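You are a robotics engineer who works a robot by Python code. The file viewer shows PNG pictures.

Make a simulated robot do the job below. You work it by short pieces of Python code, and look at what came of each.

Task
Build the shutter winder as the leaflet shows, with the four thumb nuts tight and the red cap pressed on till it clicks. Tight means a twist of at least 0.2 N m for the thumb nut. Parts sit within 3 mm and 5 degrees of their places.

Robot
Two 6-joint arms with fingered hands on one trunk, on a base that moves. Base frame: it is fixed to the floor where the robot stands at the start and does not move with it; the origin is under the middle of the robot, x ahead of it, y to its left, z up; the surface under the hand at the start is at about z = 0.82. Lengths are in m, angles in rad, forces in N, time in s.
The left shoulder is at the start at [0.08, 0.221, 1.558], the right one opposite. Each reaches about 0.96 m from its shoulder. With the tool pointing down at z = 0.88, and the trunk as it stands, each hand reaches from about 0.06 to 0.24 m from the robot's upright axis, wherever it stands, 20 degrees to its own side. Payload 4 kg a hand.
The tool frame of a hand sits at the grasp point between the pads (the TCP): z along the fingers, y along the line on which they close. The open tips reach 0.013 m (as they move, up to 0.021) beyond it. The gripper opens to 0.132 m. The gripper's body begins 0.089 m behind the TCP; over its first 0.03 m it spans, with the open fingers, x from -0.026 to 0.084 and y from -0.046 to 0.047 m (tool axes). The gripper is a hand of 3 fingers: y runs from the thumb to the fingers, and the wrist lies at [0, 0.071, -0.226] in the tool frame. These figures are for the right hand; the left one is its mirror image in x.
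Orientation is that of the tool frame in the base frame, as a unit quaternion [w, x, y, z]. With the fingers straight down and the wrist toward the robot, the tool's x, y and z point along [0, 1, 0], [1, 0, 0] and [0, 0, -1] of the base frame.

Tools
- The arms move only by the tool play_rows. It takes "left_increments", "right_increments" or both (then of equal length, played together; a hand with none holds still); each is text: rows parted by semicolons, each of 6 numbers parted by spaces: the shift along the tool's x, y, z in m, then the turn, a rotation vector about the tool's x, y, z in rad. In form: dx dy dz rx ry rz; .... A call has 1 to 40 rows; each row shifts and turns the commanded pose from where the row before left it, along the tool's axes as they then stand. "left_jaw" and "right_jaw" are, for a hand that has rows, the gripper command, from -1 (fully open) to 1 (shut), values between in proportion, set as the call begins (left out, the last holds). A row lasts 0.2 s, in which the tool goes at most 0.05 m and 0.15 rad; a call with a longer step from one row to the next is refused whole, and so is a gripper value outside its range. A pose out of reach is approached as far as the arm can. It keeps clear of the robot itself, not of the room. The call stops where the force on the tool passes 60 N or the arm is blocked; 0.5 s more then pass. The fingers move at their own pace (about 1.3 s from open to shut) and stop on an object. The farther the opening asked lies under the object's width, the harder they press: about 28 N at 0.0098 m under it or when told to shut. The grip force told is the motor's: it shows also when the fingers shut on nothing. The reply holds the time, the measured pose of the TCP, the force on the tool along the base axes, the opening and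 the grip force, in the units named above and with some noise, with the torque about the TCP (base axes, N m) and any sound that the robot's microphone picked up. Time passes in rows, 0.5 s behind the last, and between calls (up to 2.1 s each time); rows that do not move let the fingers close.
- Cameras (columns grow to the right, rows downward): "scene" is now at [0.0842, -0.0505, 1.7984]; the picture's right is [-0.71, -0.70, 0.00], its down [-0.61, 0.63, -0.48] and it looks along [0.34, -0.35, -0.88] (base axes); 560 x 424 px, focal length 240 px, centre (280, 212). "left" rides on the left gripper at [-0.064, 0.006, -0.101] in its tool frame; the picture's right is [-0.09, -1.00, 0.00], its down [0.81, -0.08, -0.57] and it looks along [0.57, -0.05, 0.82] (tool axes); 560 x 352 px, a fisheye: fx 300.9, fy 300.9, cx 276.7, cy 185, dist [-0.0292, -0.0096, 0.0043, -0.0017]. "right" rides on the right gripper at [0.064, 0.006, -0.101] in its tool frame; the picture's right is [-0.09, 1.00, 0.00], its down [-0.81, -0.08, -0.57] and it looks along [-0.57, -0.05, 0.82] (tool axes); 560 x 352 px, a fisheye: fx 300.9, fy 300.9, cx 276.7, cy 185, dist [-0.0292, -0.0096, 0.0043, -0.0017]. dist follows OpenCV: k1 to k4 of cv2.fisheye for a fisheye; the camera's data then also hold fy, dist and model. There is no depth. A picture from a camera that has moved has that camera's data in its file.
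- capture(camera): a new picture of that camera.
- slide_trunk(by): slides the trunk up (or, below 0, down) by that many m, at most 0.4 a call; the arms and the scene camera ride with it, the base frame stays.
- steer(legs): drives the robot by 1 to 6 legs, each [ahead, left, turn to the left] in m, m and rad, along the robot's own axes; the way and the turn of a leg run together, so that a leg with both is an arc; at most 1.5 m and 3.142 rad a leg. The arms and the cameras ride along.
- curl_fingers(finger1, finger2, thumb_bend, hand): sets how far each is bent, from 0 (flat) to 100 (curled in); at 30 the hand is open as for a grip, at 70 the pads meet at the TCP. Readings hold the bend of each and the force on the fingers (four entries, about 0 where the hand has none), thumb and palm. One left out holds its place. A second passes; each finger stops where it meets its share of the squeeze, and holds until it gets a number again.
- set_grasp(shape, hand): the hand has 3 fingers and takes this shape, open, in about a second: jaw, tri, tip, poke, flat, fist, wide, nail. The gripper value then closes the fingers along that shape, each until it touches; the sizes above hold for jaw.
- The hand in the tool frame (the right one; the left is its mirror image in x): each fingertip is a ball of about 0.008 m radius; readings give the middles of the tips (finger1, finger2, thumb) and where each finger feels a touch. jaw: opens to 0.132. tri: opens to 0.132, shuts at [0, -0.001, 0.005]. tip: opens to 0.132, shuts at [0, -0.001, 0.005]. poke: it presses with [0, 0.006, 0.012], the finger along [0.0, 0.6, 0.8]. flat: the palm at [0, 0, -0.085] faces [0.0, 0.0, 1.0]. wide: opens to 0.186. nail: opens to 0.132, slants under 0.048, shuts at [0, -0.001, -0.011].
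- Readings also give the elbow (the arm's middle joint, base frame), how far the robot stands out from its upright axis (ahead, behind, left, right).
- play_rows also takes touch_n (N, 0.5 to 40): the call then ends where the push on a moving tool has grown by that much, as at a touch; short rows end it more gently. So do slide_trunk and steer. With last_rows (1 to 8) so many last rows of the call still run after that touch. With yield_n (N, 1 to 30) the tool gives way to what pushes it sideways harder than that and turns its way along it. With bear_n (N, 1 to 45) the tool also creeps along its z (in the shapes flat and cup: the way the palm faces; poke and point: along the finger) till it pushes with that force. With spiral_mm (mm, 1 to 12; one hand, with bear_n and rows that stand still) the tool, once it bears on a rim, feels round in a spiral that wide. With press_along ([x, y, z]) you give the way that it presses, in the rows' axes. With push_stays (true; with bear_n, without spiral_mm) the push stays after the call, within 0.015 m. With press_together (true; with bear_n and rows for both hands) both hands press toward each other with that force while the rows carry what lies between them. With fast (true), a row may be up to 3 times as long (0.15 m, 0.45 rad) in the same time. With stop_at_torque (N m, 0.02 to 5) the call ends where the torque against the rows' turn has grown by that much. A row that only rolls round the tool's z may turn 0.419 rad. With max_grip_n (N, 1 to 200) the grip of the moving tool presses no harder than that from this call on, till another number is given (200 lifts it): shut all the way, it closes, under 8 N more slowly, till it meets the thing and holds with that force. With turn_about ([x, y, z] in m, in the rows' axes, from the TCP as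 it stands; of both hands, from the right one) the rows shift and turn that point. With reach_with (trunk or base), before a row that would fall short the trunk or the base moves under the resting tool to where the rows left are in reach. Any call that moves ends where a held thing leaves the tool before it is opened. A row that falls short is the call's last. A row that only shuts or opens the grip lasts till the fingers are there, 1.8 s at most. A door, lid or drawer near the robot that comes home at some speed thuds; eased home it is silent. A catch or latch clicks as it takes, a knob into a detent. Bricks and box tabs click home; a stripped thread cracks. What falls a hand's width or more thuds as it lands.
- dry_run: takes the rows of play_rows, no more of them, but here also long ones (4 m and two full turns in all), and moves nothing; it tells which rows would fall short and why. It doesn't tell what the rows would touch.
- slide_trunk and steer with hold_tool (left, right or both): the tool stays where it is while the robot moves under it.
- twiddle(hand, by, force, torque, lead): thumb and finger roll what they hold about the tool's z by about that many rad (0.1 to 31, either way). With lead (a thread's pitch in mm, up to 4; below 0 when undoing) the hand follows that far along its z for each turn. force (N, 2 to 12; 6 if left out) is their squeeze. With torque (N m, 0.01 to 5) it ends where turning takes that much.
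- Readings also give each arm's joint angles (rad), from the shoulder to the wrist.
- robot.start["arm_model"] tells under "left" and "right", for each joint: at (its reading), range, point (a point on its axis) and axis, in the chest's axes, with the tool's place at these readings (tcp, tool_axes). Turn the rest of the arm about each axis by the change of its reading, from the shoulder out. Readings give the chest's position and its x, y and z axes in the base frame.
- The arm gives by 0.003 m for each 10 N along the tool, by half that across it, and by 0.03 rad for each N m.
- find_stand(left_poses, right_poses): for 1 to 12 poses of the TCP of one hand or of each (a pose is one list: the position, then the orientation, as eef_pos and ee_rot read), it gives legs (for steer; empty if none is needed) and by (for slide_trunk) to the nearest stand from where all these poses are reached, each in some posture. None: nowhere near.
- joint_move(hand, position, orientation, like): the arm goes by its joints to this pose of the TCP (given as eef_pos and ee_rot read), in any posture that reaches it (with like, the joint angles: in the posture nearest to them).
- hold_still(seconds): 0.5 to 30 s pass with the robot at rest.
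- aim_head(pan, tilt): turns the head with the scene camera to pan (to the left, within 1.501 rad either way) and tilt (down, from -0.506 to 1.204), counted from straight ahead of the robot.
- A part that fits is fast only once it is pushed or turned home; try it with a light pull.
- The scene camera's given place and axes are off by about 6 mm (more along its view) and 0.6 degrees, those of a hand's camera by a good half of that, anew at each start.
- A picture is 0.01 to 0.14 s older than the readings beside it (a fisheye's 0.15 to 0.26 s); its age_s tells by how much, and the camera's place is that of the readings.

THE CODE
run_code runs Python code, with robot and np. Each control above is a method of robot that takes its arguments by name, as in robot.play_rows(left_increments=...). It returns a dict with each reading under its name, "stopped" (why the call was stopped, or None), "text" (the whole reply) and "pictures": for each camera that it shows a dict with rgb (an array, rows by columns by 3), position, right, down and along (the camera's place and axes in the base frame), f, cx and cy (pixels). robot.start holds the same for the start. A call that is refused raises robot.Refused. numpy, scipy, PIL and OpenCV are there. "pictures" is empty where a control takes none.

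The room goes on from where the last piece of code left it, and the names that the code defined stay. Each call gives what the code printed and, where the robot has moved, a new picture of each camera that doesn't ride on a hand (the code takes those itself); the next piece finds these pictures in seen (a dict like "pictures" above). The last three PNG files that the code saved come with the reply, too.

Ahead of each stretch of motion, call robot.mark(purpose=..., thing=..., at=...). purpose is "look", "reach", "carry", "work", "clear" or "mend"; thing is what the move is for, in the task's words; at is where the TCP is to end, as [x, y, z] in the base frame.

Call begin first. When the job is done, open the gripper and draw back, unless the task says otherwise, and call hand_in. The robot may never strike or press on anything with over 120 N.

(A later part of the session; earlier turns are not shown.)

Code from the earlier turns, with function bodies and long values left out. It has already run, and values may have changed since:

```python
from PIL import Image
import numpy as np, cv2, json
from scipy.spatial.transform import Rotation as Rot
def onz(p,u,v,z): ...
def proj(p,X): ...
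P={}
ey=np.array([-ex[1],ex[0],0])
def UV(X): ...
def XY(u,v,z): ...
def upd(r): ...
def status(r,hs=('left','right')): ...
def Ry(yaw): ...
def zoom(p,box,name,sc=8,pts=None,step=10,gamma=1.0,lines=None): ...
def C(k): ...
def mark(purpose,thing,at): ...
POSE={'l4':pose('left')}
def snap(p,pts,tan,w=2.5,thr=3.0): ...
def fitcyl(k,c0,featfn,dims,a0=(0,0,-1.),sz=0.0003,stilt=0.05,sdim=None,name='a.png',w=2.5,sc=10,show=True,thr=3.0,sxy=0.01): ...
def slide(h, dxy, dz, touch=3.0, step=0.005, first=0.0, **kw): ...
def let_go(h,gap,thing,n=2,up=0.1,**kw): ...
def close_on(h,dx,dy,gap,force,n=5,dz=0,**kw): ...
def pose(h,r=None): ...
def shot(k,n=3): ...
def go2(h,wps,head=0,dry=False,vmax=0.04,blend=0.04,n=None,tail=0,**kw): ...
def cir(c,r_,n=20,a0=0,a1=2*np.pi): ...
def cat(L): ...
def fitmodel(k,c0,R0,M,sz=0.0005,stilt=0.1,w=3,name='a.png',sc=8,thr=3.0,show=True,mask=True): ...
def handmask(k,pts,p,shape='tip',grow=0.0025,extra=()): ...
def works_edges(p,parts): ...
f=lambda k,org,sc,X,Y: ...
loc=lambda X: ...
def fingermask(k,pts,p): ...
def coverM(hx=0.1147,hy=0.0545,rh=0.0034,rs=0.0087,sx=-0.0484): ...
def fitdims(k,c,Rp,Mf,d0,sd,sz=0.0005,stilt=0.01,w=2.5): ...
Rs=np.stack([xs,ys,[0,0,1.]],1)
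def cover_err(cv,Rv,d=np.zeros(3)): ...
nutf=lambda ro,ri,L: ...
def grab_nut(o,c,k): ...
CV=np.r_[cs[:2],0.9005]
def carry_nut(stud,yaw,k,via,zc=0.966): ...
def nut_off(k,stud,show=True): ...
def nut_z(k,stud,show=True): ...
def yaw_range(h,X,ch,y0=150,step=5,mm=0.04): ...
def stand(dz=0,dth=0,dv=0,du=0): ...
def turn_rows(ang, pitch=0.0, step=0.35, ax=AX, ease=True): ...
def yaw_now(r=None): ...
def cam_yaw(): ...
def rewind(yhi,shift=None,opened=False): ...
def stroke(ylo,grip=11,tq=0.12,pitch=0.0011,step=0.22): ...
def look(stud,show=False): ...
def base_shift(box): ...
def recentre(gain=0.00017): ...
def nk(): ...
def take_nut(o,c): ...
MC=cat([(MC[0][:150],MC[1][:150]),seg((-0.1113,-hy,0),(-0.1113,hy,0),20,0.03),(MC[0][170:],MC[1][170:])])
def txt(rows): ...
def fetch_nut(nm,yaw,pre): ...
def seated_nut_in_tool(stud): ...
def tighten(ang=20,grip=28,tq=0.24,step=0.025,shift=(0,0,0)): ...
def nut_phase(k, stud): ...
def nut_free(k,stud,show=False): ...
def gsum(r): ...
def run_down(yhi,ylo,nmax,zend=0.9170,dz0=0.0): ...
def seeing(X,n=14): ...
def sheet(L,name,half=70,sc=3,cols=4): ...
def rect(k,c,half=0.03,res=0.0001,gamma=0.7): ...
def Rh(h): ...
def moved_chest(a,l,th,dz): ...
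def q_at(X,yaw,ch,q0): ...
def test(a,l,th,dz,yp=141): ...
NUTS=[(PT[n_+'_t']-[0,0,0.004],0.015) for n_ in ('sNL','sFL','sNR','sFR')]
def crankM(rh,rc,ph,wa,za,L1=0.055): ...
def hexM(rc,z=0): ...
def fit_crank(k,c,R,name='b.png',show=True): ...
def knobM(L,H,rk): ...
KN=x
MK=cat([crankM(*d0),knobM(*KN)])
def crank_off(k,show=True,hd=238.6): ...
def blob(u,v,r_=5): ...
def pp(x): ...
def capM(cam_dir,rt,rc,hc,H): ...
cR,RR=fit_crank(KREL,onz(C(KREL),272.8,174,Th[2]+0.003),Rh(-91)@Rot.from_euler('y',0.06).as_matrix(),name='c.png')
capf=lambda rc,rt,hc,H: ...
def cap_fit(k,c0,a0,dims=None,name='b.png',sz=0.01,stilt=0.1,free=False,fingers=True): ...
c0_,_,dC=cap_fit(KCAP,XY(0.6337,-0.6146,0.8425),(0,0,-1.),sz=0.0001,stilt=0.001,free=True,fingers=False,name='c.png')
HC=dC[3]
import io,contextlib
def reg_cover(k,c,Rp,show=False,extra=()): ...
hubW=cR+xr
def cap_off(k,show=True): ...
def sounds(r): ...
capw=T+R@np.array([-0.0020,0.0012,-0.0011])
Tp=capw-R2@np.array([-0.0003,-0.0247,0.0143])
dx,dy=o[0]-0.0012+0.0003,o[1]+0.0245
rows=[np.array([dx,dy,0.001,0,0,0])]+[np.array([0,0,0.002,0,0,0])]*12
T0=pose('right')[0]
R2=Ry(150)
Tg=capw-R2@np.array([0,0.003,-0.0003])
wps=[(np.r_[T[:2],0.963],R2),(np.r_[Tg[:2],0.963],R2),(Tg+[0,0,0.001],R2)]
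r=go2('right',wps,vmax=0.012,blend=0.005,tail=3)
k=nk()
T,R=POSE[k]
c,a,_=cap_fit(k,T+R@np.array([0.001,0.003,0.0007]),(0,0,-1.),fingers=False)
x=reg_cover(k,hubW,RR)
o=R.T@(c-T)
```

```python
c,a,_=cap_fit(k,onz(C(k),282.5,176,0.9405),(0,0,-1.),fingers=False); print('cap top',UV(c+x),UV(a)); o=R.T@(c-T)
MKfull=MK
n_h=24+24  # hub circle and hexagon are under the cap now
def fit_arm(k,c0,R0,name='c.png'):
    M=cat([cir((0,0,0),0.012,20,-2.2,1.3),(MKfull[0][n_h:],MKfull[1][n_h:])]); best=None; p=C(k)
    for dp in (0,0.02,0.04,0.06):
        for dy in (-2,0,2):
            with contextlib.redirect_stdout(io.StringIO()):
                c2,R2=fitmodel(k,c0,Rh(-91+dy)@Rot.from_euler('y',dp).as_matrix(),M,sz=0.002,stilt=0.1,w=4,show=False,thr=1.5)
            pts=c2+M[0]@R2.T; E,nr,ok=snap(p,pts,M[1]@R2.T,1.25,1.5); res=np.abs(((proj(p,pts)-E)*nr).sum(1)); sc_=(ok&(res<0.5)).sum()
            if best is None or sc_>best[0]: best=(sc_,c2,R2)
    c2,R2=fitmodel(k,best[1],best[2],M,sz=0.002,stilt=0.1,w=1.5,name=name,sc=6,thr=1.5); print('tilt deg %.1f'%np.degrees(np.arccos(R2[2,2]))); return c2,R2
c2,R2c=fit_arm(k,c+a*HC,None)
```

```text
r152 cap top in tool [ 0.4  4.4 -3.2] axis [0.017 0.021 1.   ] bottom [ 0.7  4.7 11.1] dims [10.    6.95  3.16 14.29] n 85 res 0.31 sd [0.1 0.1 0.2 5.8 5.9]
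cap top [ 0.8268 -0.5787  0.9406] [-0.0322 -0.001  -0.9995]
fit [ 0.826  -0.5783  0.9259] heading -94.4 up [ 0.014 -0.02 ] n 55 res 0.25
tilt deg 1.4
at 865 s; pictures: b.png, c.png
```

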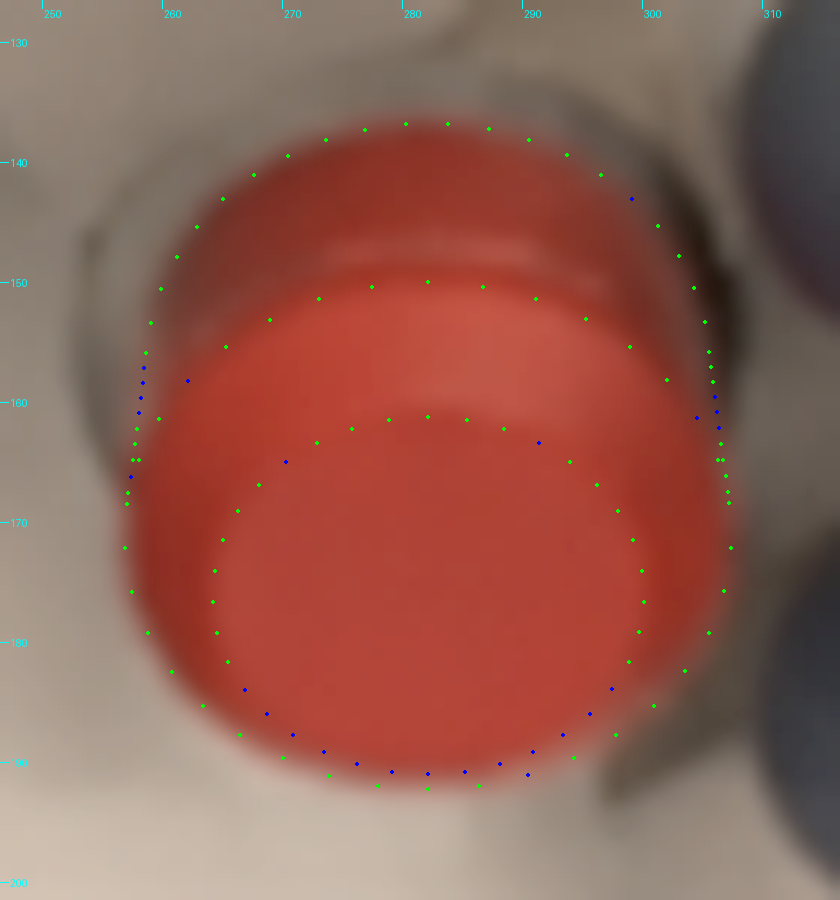

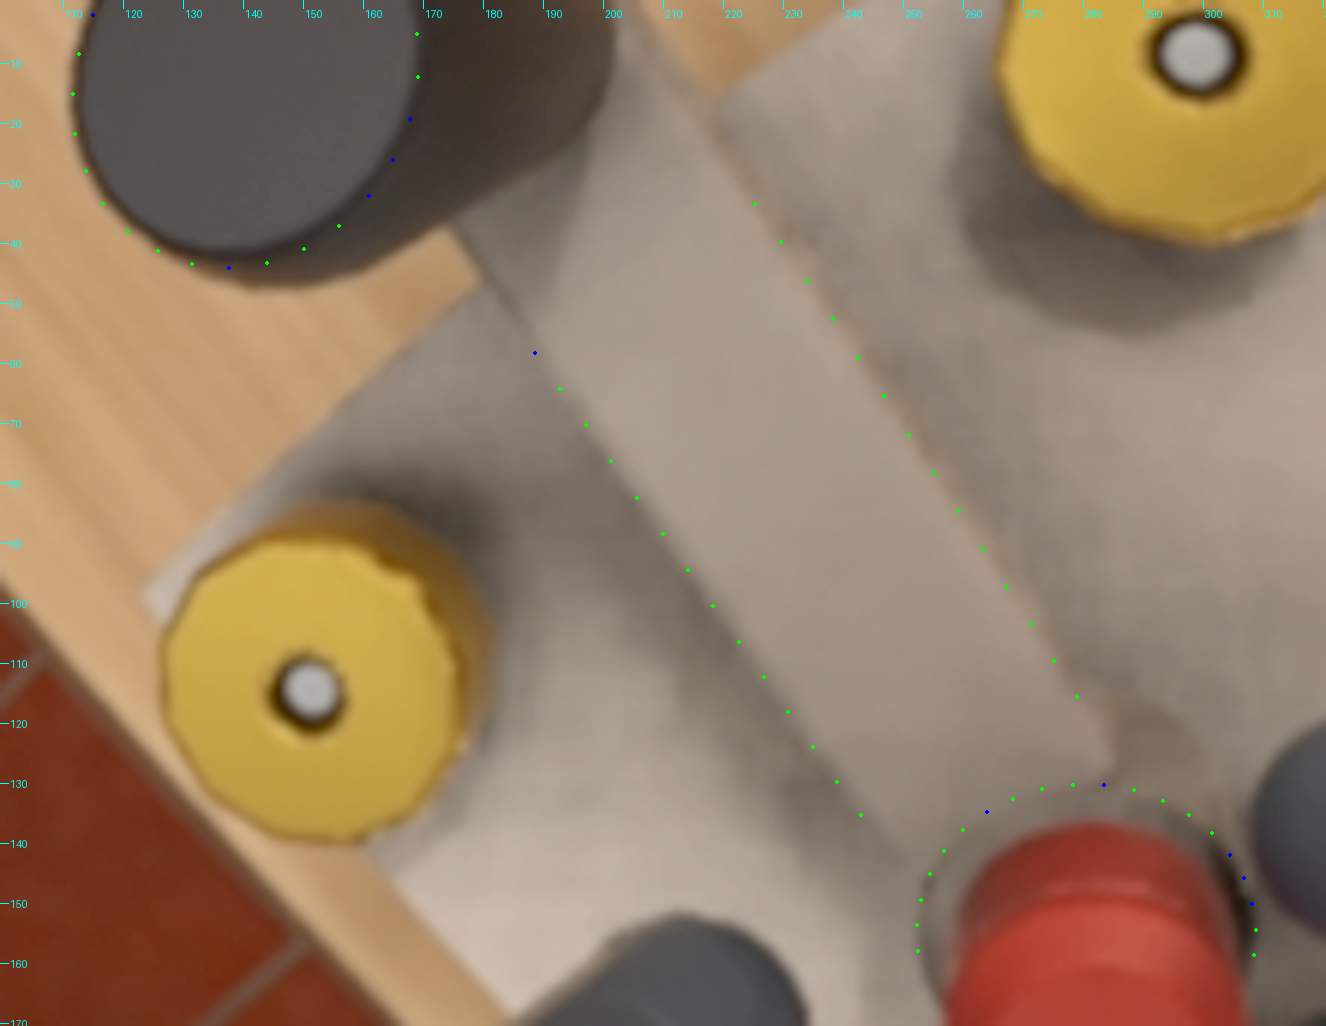

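```python
def cover_heading(k,x):
    M=(MC[0][:210],MC[1][:210]); p=C(k); X=CV-x+M[0]@Rs.T
    ext=[(q-x,r_) for q,r_ in NUTS]+[(hubW-x+RR@np.array([l,0,-0.003]),0.015) for l in np.arange(0,0.085,0.006)]+[(hubW-x+RR@np.array([KN[0],0,z]),0.015) for z in np.arange(0,0.04,0.005)]
    hid=handmask(k,X,p,'tip',extra=ext); Mv=(M[0][~hid],M[1][~hid])
    return fitmodel(k,CV-x,Rs,Mv,sz=0.002,stilt=0.01,w=2,show=False,thr=2.0,mask=False)
cover_heading(k,x)
M=cat([cir((0,0,0),0.012,20,-2.2,1.3),(MKfull[0][n_h:],MKfull[1][n_h:])])
for dp in (0.02,0.035,0.05):
    cc,Rc_=fitmodel(k,c2,Rh(-94)@Rot.from_euler('y',dp).as_matrix(),M,sz=0.002,stilt=0.02,w=2,show=(dp==0.035),name='c.png',sc=6,thr=1.5)
for kk in ('r149',):
    xx=reg_cover(kk,hubW,RR); cover_heading(kk,xx); fit_arm(kk,XY(0.8265,-0.5790,0.9265)-xx,None,name='b.png')
rect(k,c2-0.03*ey,0.075,0.00015,gamma=0.9).save('a.png')
```

```text
fit [ 0.8279 -0.5301  0.8999] heading 88.9 up [ 0.    -0.001] n 57 res 0.04
fit [ 0.8258 -0.5786  0.9267] heading -94.2 up [ 0.003 -0.031] n 53 res 0.22
fit [ 0.8258 -0.5786  0.9267] heading -94.1 up [ 0.003 -0.034] n 52 res 0.19
fit [ 0.8258 -0.5785  0.9267] heading -94.1 up [ 0.003 -0.038] n 54 res 0.21
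r149 camera shift [-0.1 -1.3  0.7] sd [0.05 0.12 0.11] n 61 res 0.1
fit [ 0.8283 -0.5303  0.8998] heading 88.9 up [ 0.    -0.004] n 60 res 0.04
fit [ 0.8269 -0.5793  0.9268] heading -94.5 up [-0.007 -0.067] n 58 res 0.2
tilt deg 3.9
at 865 s; pictures: c.png, b.png, a.png
```

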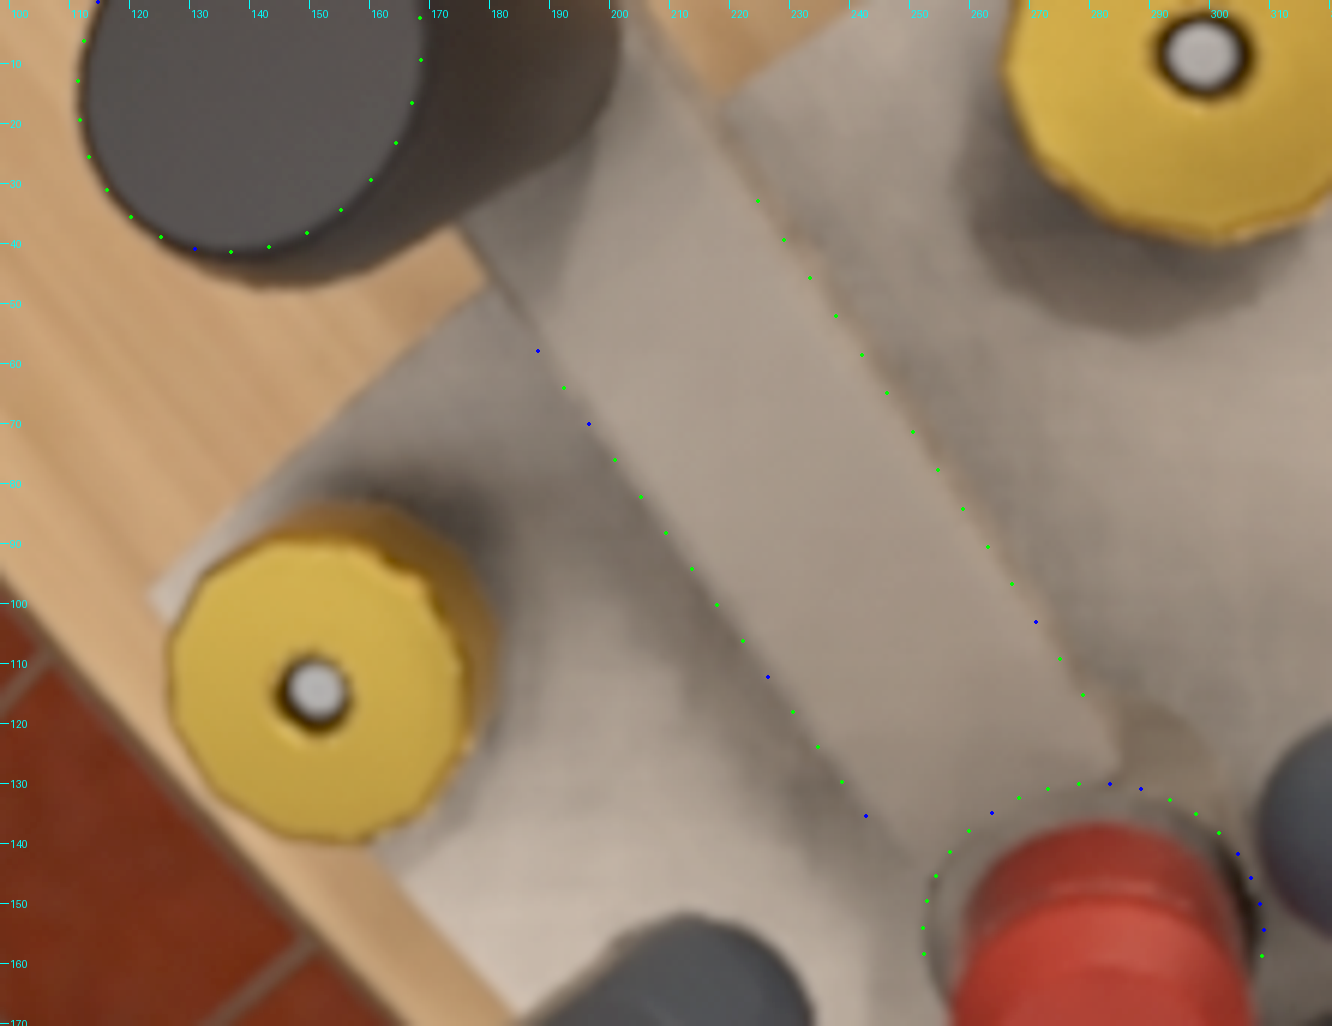

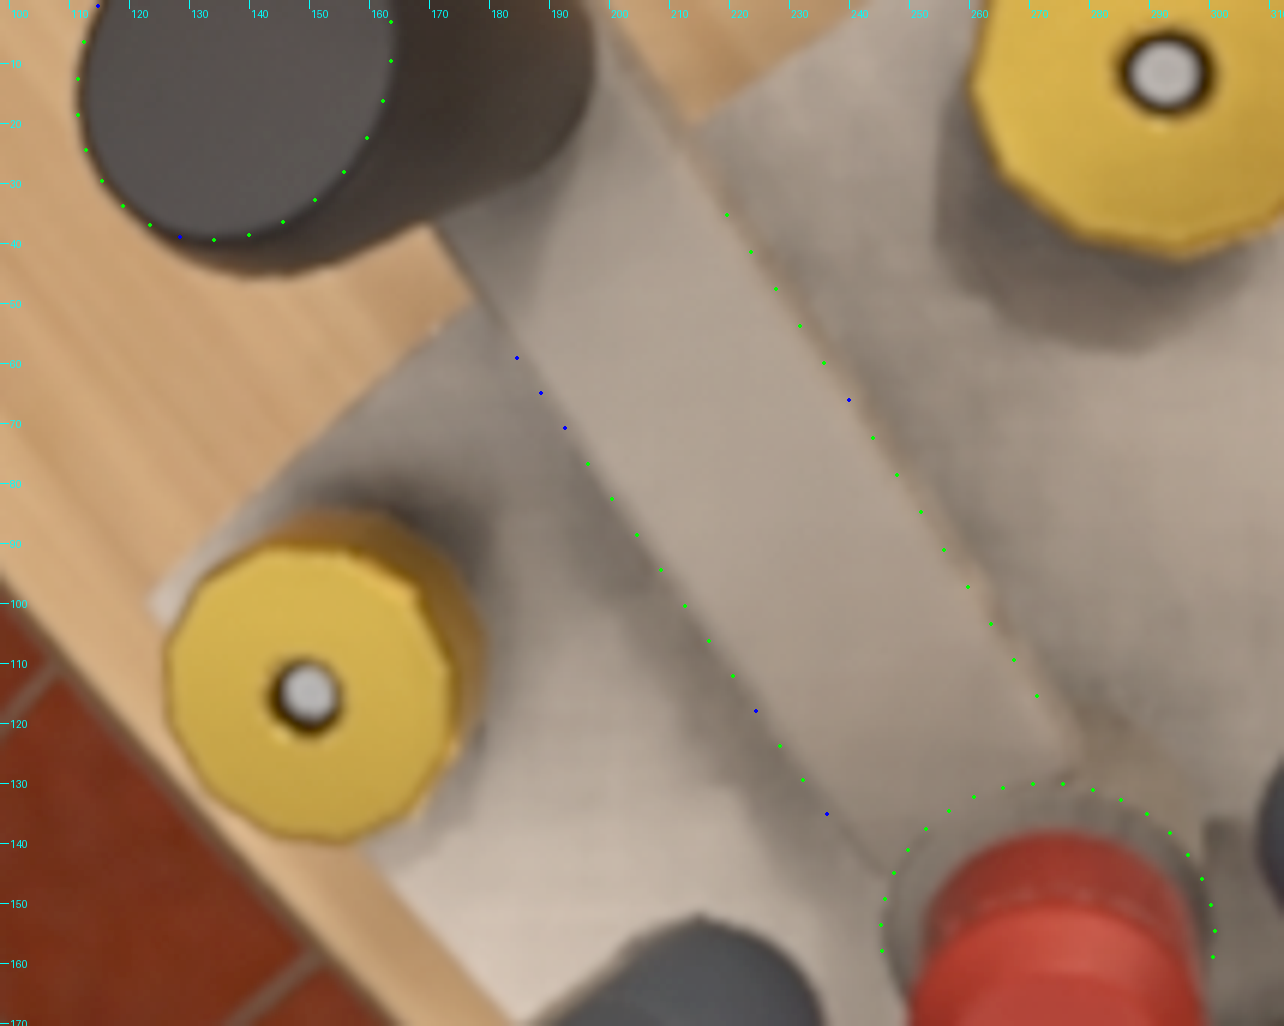

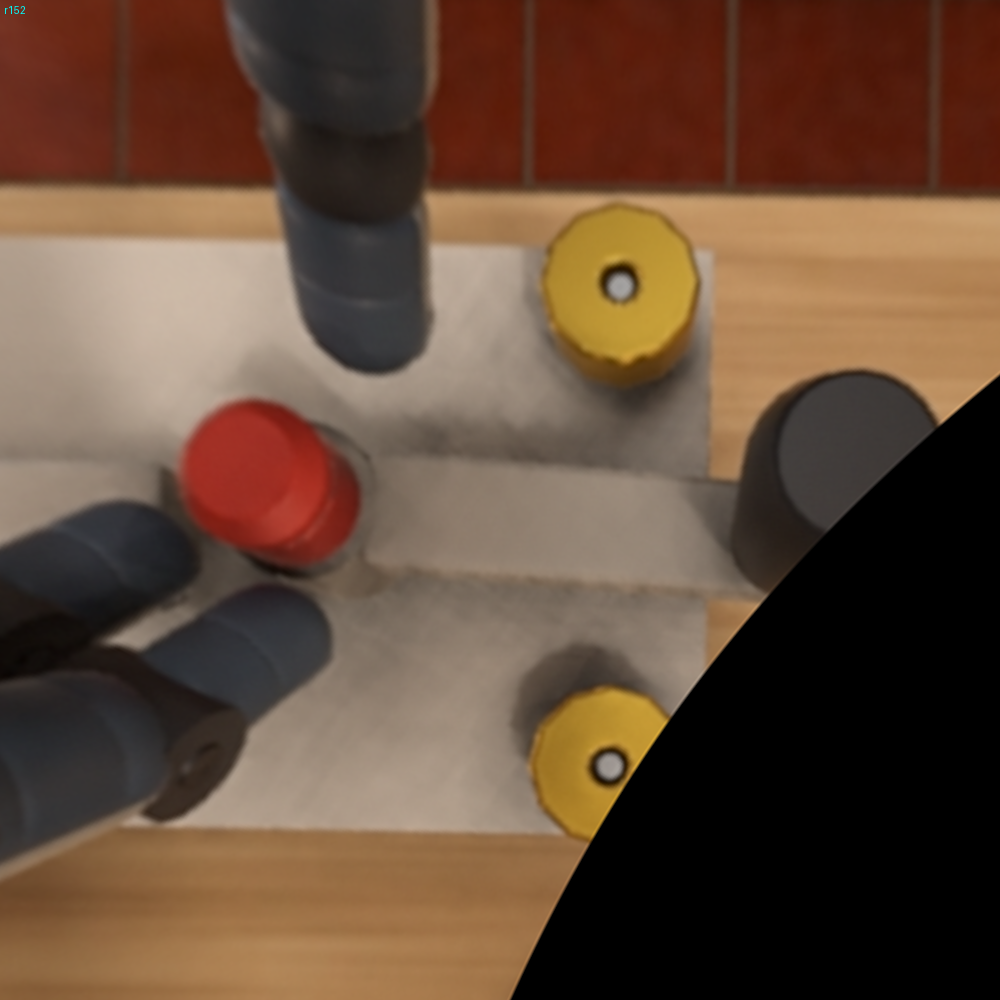

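```python
r=upd(robot.play_rows(right_increments=txt([np.array([o[0]-0.0012,o[1]-0.003,o[2]+0.0003,0,0,0]),np.zeros(6)])))
r=close_on('right',0,0,0.005,11,n=3)
k1=nk(); shot(k1,4); T,R=POSE[k1]; c,a,_=cap_fit(k1,T+R@np.array([0.0012,0.003,-0.0003]),(0,0,-1.)); x=reg_cover(k1,hubW,RR); print('cap top',UV(c+x)); cA,RA=fit_arm(k1,c+a*HC,None); print('hub',UV(cA+x))
T0=pose('right')[0]
r=upd(robot.play_rows(right_increments=txt([np.array([0,0,-0.001,0,0,0])]*4+[np.zeros(6)]*2),touch_n=3)); status(r,('right',)); print(r.get('right_mean force'),UV(pose('right')[0]-T0)*1000,r['right_finger forces'],sounds(r))
k=nk(); shot(k,4); T,R=POSE[k]; c,a,_=cap_fit(k,T+R@np.array([0.0012,0.003,-0.0003]),(0,0,-1.)); x=reg_cover(k,hubW,RR); print('cap top',UV(c+x)); cB,RB=fit_arm(k,c+a*HC,None); print('hub',UV(cB+x))
W=Image.new('RGB',(1600,900)); W.paste(zoom(P[k1],(220,90,320,202),None,8,gamma=0.9),(0,0)); W.paste(zoom(P[k],(220,90,320,202),None,8,gamma=0.9),(800,0)); W.save('a.png')
```

```text
t 867.6 stopped None
right uvz [ 0.8288 -0.5757  0.9388] yaw 150.3 tilt [-0.01   0.003] F [0.7, -0.7, 0.3] T [-0.01, 0.02, 0.0] gap 0.0139 gf 7.7
[[0.0117, 0.0154, 0.0053], [-0.0123, 0.011, 0.0044], [-0.0004, -0.0143, 0.003]] [[0.0078, 0.0097, 0.0039], [-0.0058, 0.0063, 0.0028], [0.0008, -0.0076, 0.0037]] [4.6, 1.5, 0.0, 0.1, 5.6, 0.0]
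r153 cap top in tool [ 1.5  2.5 -1.1] axis [-0.002  0.001  1.   ] bottom [ 1.5  2.5 13.2] dims [10.    6.95  3.16 14.29] n 53 res 0.19 sd [0.1 0.1 0.3 6.7 5.2]
r153 camera shift [ 0.9 -3.1  0.4] sd [0.05 0.13 0.11] n 60 res 0.11
cap top [ 0.8267 -0.579   0.9403]
fit [ 0.8253 -0.5771  0.9266] heading -91.7 up [ 0.001 -0.043] n 49 res 0.18
tilt deg 2.5
hub [ 0.8262 -0.5803  0.927 ]
t 869.2 stopped None
right uvz [ 0.8283 -0.5776  0.9436] yaw 150.3 tilt [-0.01   0.003] F [0.4, 0.6, -1.9] T [0.01, -0.02, 0.01] gap 0.0131 gf 11.1
[-0.36, 0.18, -2.36] [-0.4753 -1.9116  4.8   ] [5.9, 2.2, 0.0, 0.0, 7.5, 0.0] []
r154 cap top in tool [ 1.5  2.3 -1. ] axis [-0.002  0.003  1.   ] bottom [ 1.5  2.4 13.3] dims [10.    6.95  3.16 14.29] n 52 res 0.22 sd [0.1 0.1 0.3 7.2 5.5]
r154 camera shift [ 1.2 -1.6  0. ] sd [0.05 0.12 0.11] n 60 res 0.11
cap top [ 0.8267 -0.5794  0.9446]
fit [ 0.8253 -0.5791  0.9316] heading -91.8 up [ 0.004 -0.05 ] n 47 res 0.18
tilt deg 2.9
hub [ 0.8265 -0.5807  0.9316]
at 869 s; pictures: scene, b.png, c.png, a.png
```

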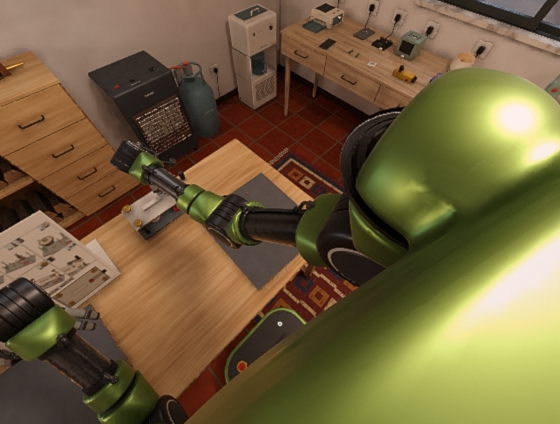

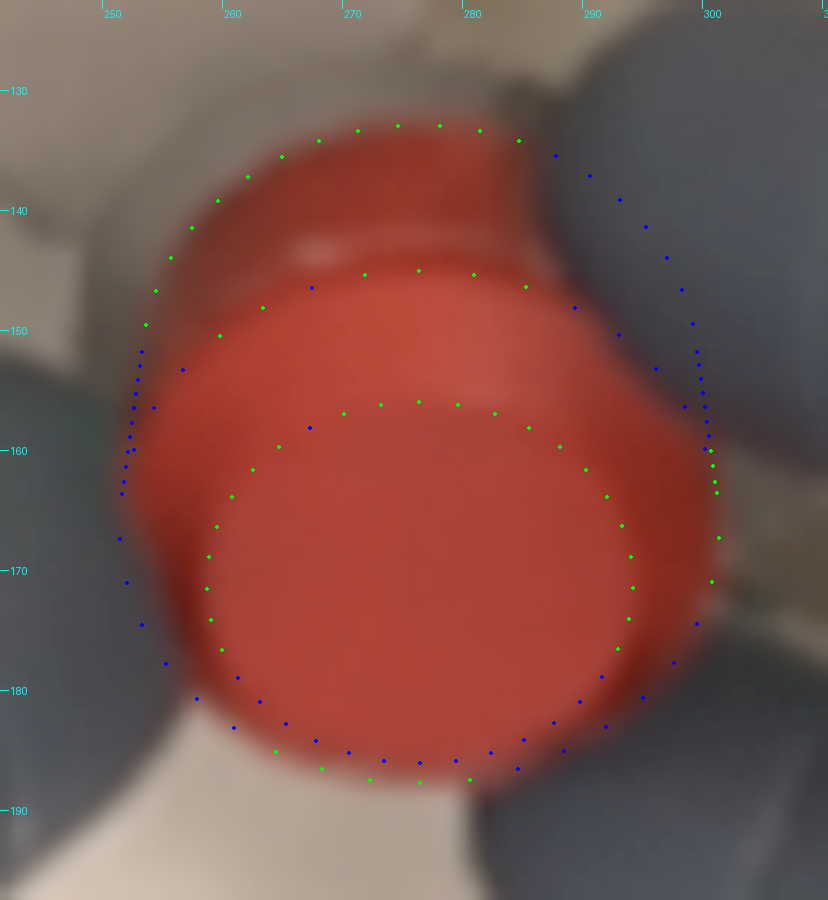

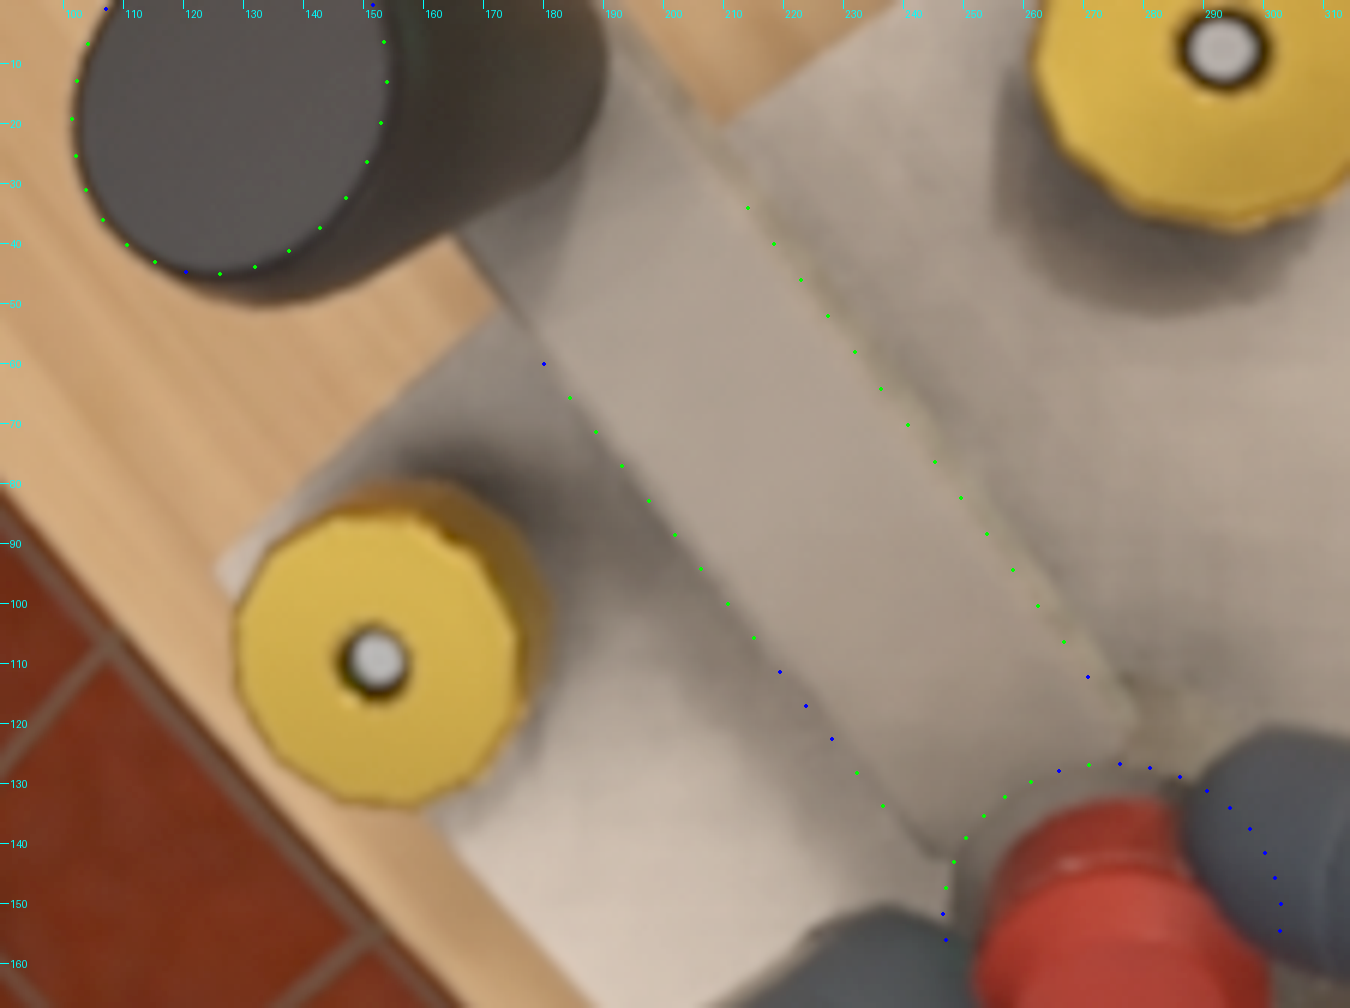

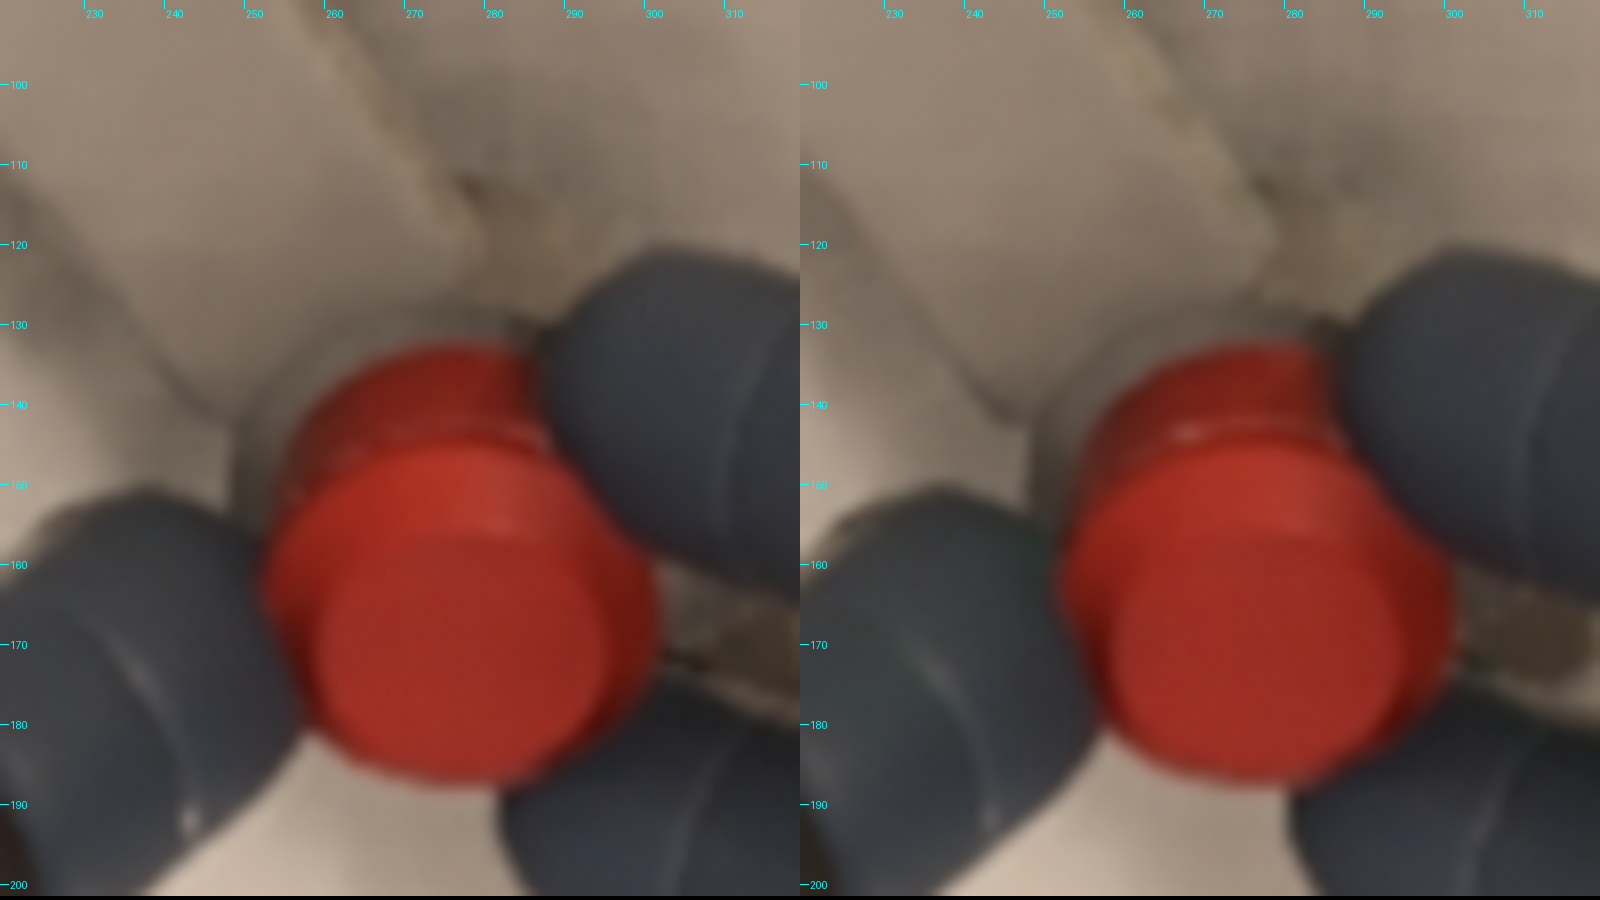

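```python
T0=pose('right')[0]
r=slide('right',None,0.008,touch=4.5,step=0.0016); print(r['right_finger forces'],sounds(r))
k=nk(); shot(k,4); T,R=POSE[k]; c,a,_=cap_fit(k,T+R@np.array([0.0012,0.003,-0.0003]),(0,0,-1.)); x=reg_cover(k,hubW,RR); print('cap top',UV(c+x)); cB,RB=fit_arm(k,c+a*HC,None); print('hub',UV(cB+x))
```

```text
t 871.3 stopped stopped in row 5 (right hand): the force on the tool changed by as much as was asked; the commanded pose now lies on the row's line, as far along as the tool got
right uvz [ 0.8281 -0.5779  0.9391] yaw 150.2 tilt [-0.008  0.004] F [0.1, 2.1, 0.8] T [0.05, 0.0, 0.0] gap 0.0123 gf 11.6
moved [-0.1622 -0.2317 -4.5   ]
[6.2, 4.0, 0.0, 0.0, 8.2, 0.1] []
r155 cap top in tool [ 1.6  2.1 -1.7] axis [-0.012  0.002  1.   ] bottom [ 1.4  2.2 12.6] dims [10.    6.95  3.16 14.29] n 53 res 0.20 sd [0.1 0.1 0.4 7.2 5.7]
r155 camera shift [ 1.2 -1.5 -0.3] sd [0.04 0.11 0.11] n 59 res 0.08
cap top [ 0.8267 -0.5797  0.9405]
fit [ 0.8252 -0.5791  0.9276] heading -89.8 up [-0.001 -0.035] n 52 res 0.19
tilt deg 2.0
hub [ 0.8264 -0.5807  0.9273]
at 871 s; pictures: scene, b.png, c.png
```

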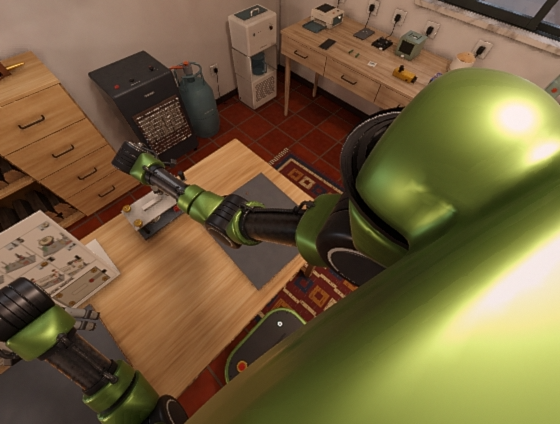

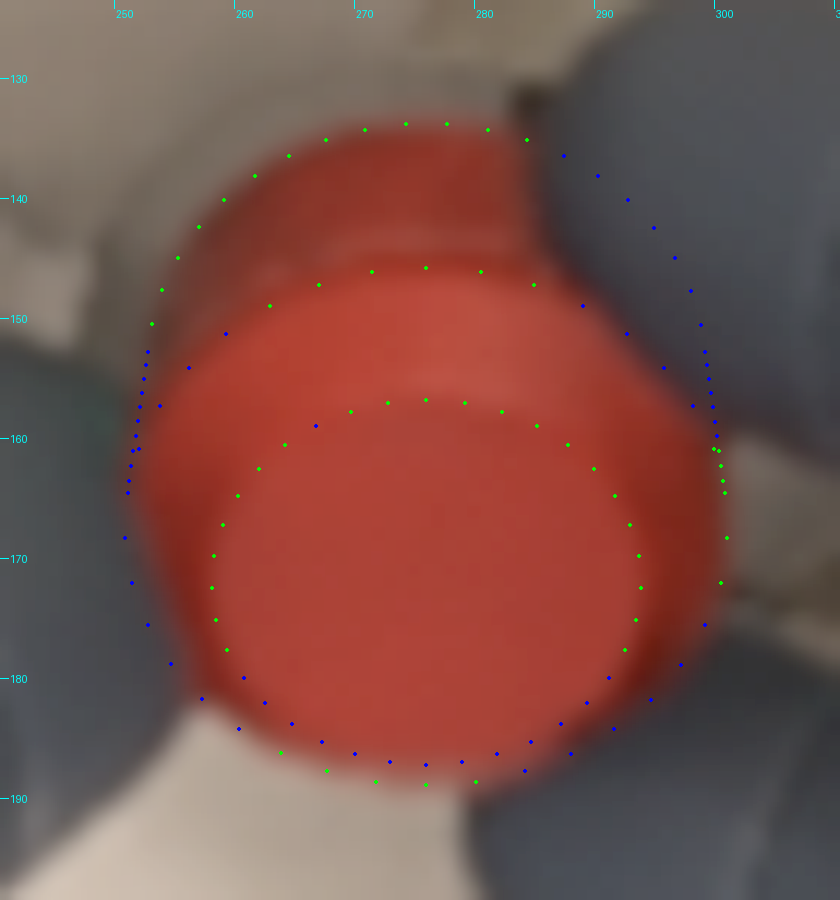

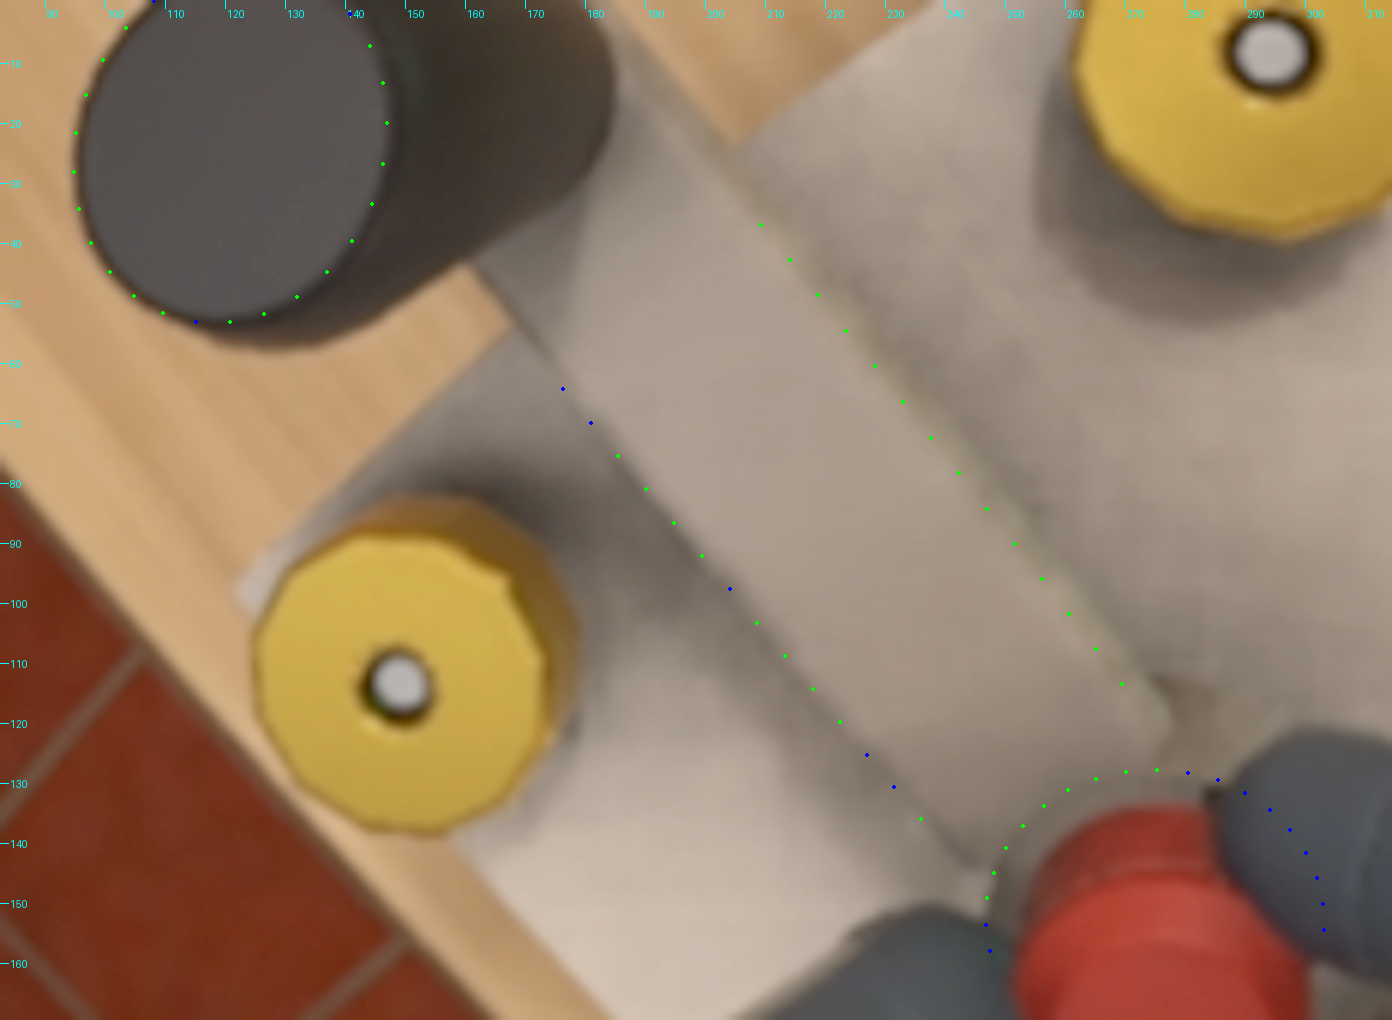

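```python
r=let_go('right',0.034,'red cap',n=1,up=0.06); print(r['right_ft_force'],sounds(r))
k=nk(); shot(k,4); T,R=POSE[k]; c,a,_=cap_fit(k,T+R@np.array([0.0012,0.002,-0.001]),(0,0,-1.),fingers=False); x=reg_cover(k,hubW,RR); print('cap top',UV(c+x),UV(a)); cB,RB=fit_arm(k,c+a*HC,None); print('hub',UV(cB+x)); cover_heading(k,x)
zoom(P[k],(0,0,560,352),'a.png',2,gamma=0.8)
```

```text
released 872.6 0.0331 [0.0, 0.0, 0.0, 0.0, 0.0, 0.0]
[-0.1, 0.4, 0.7] []
r156 cap top in tool [-1.2  1.9 -0.5] axis [ 0.007 -0.003  1.   ] bottom [-1.1  1.9 13.8] dims [10.    6.95  3.16 14.29] n 94 res 0.27 sd [0.1 0.1 0.2 5.5 4.9]
r156 camera shift [ 1.2 -1.9 -0.2] sd [0.05 0.12 0.11] n 58 res 0.11
cap top [ 0.8278 -0.5782  0.9393] [-0.0047 -0.0032 -1.    ]
fit [ 0.8256 -0.578   0.9277] heading -89.8 up [ 0.004 -0.041] n 68 res 0.23
tilt deg 2.3
hub [ 0.8268 -0.5799  0.9275]
fit [ 0.8271 -0.5297  0.9007] heading 88.9 up [ 0.    -0.003] n 58 res 0.06
at 873 s; pictures: scene, b.png, c.png, a.png
```

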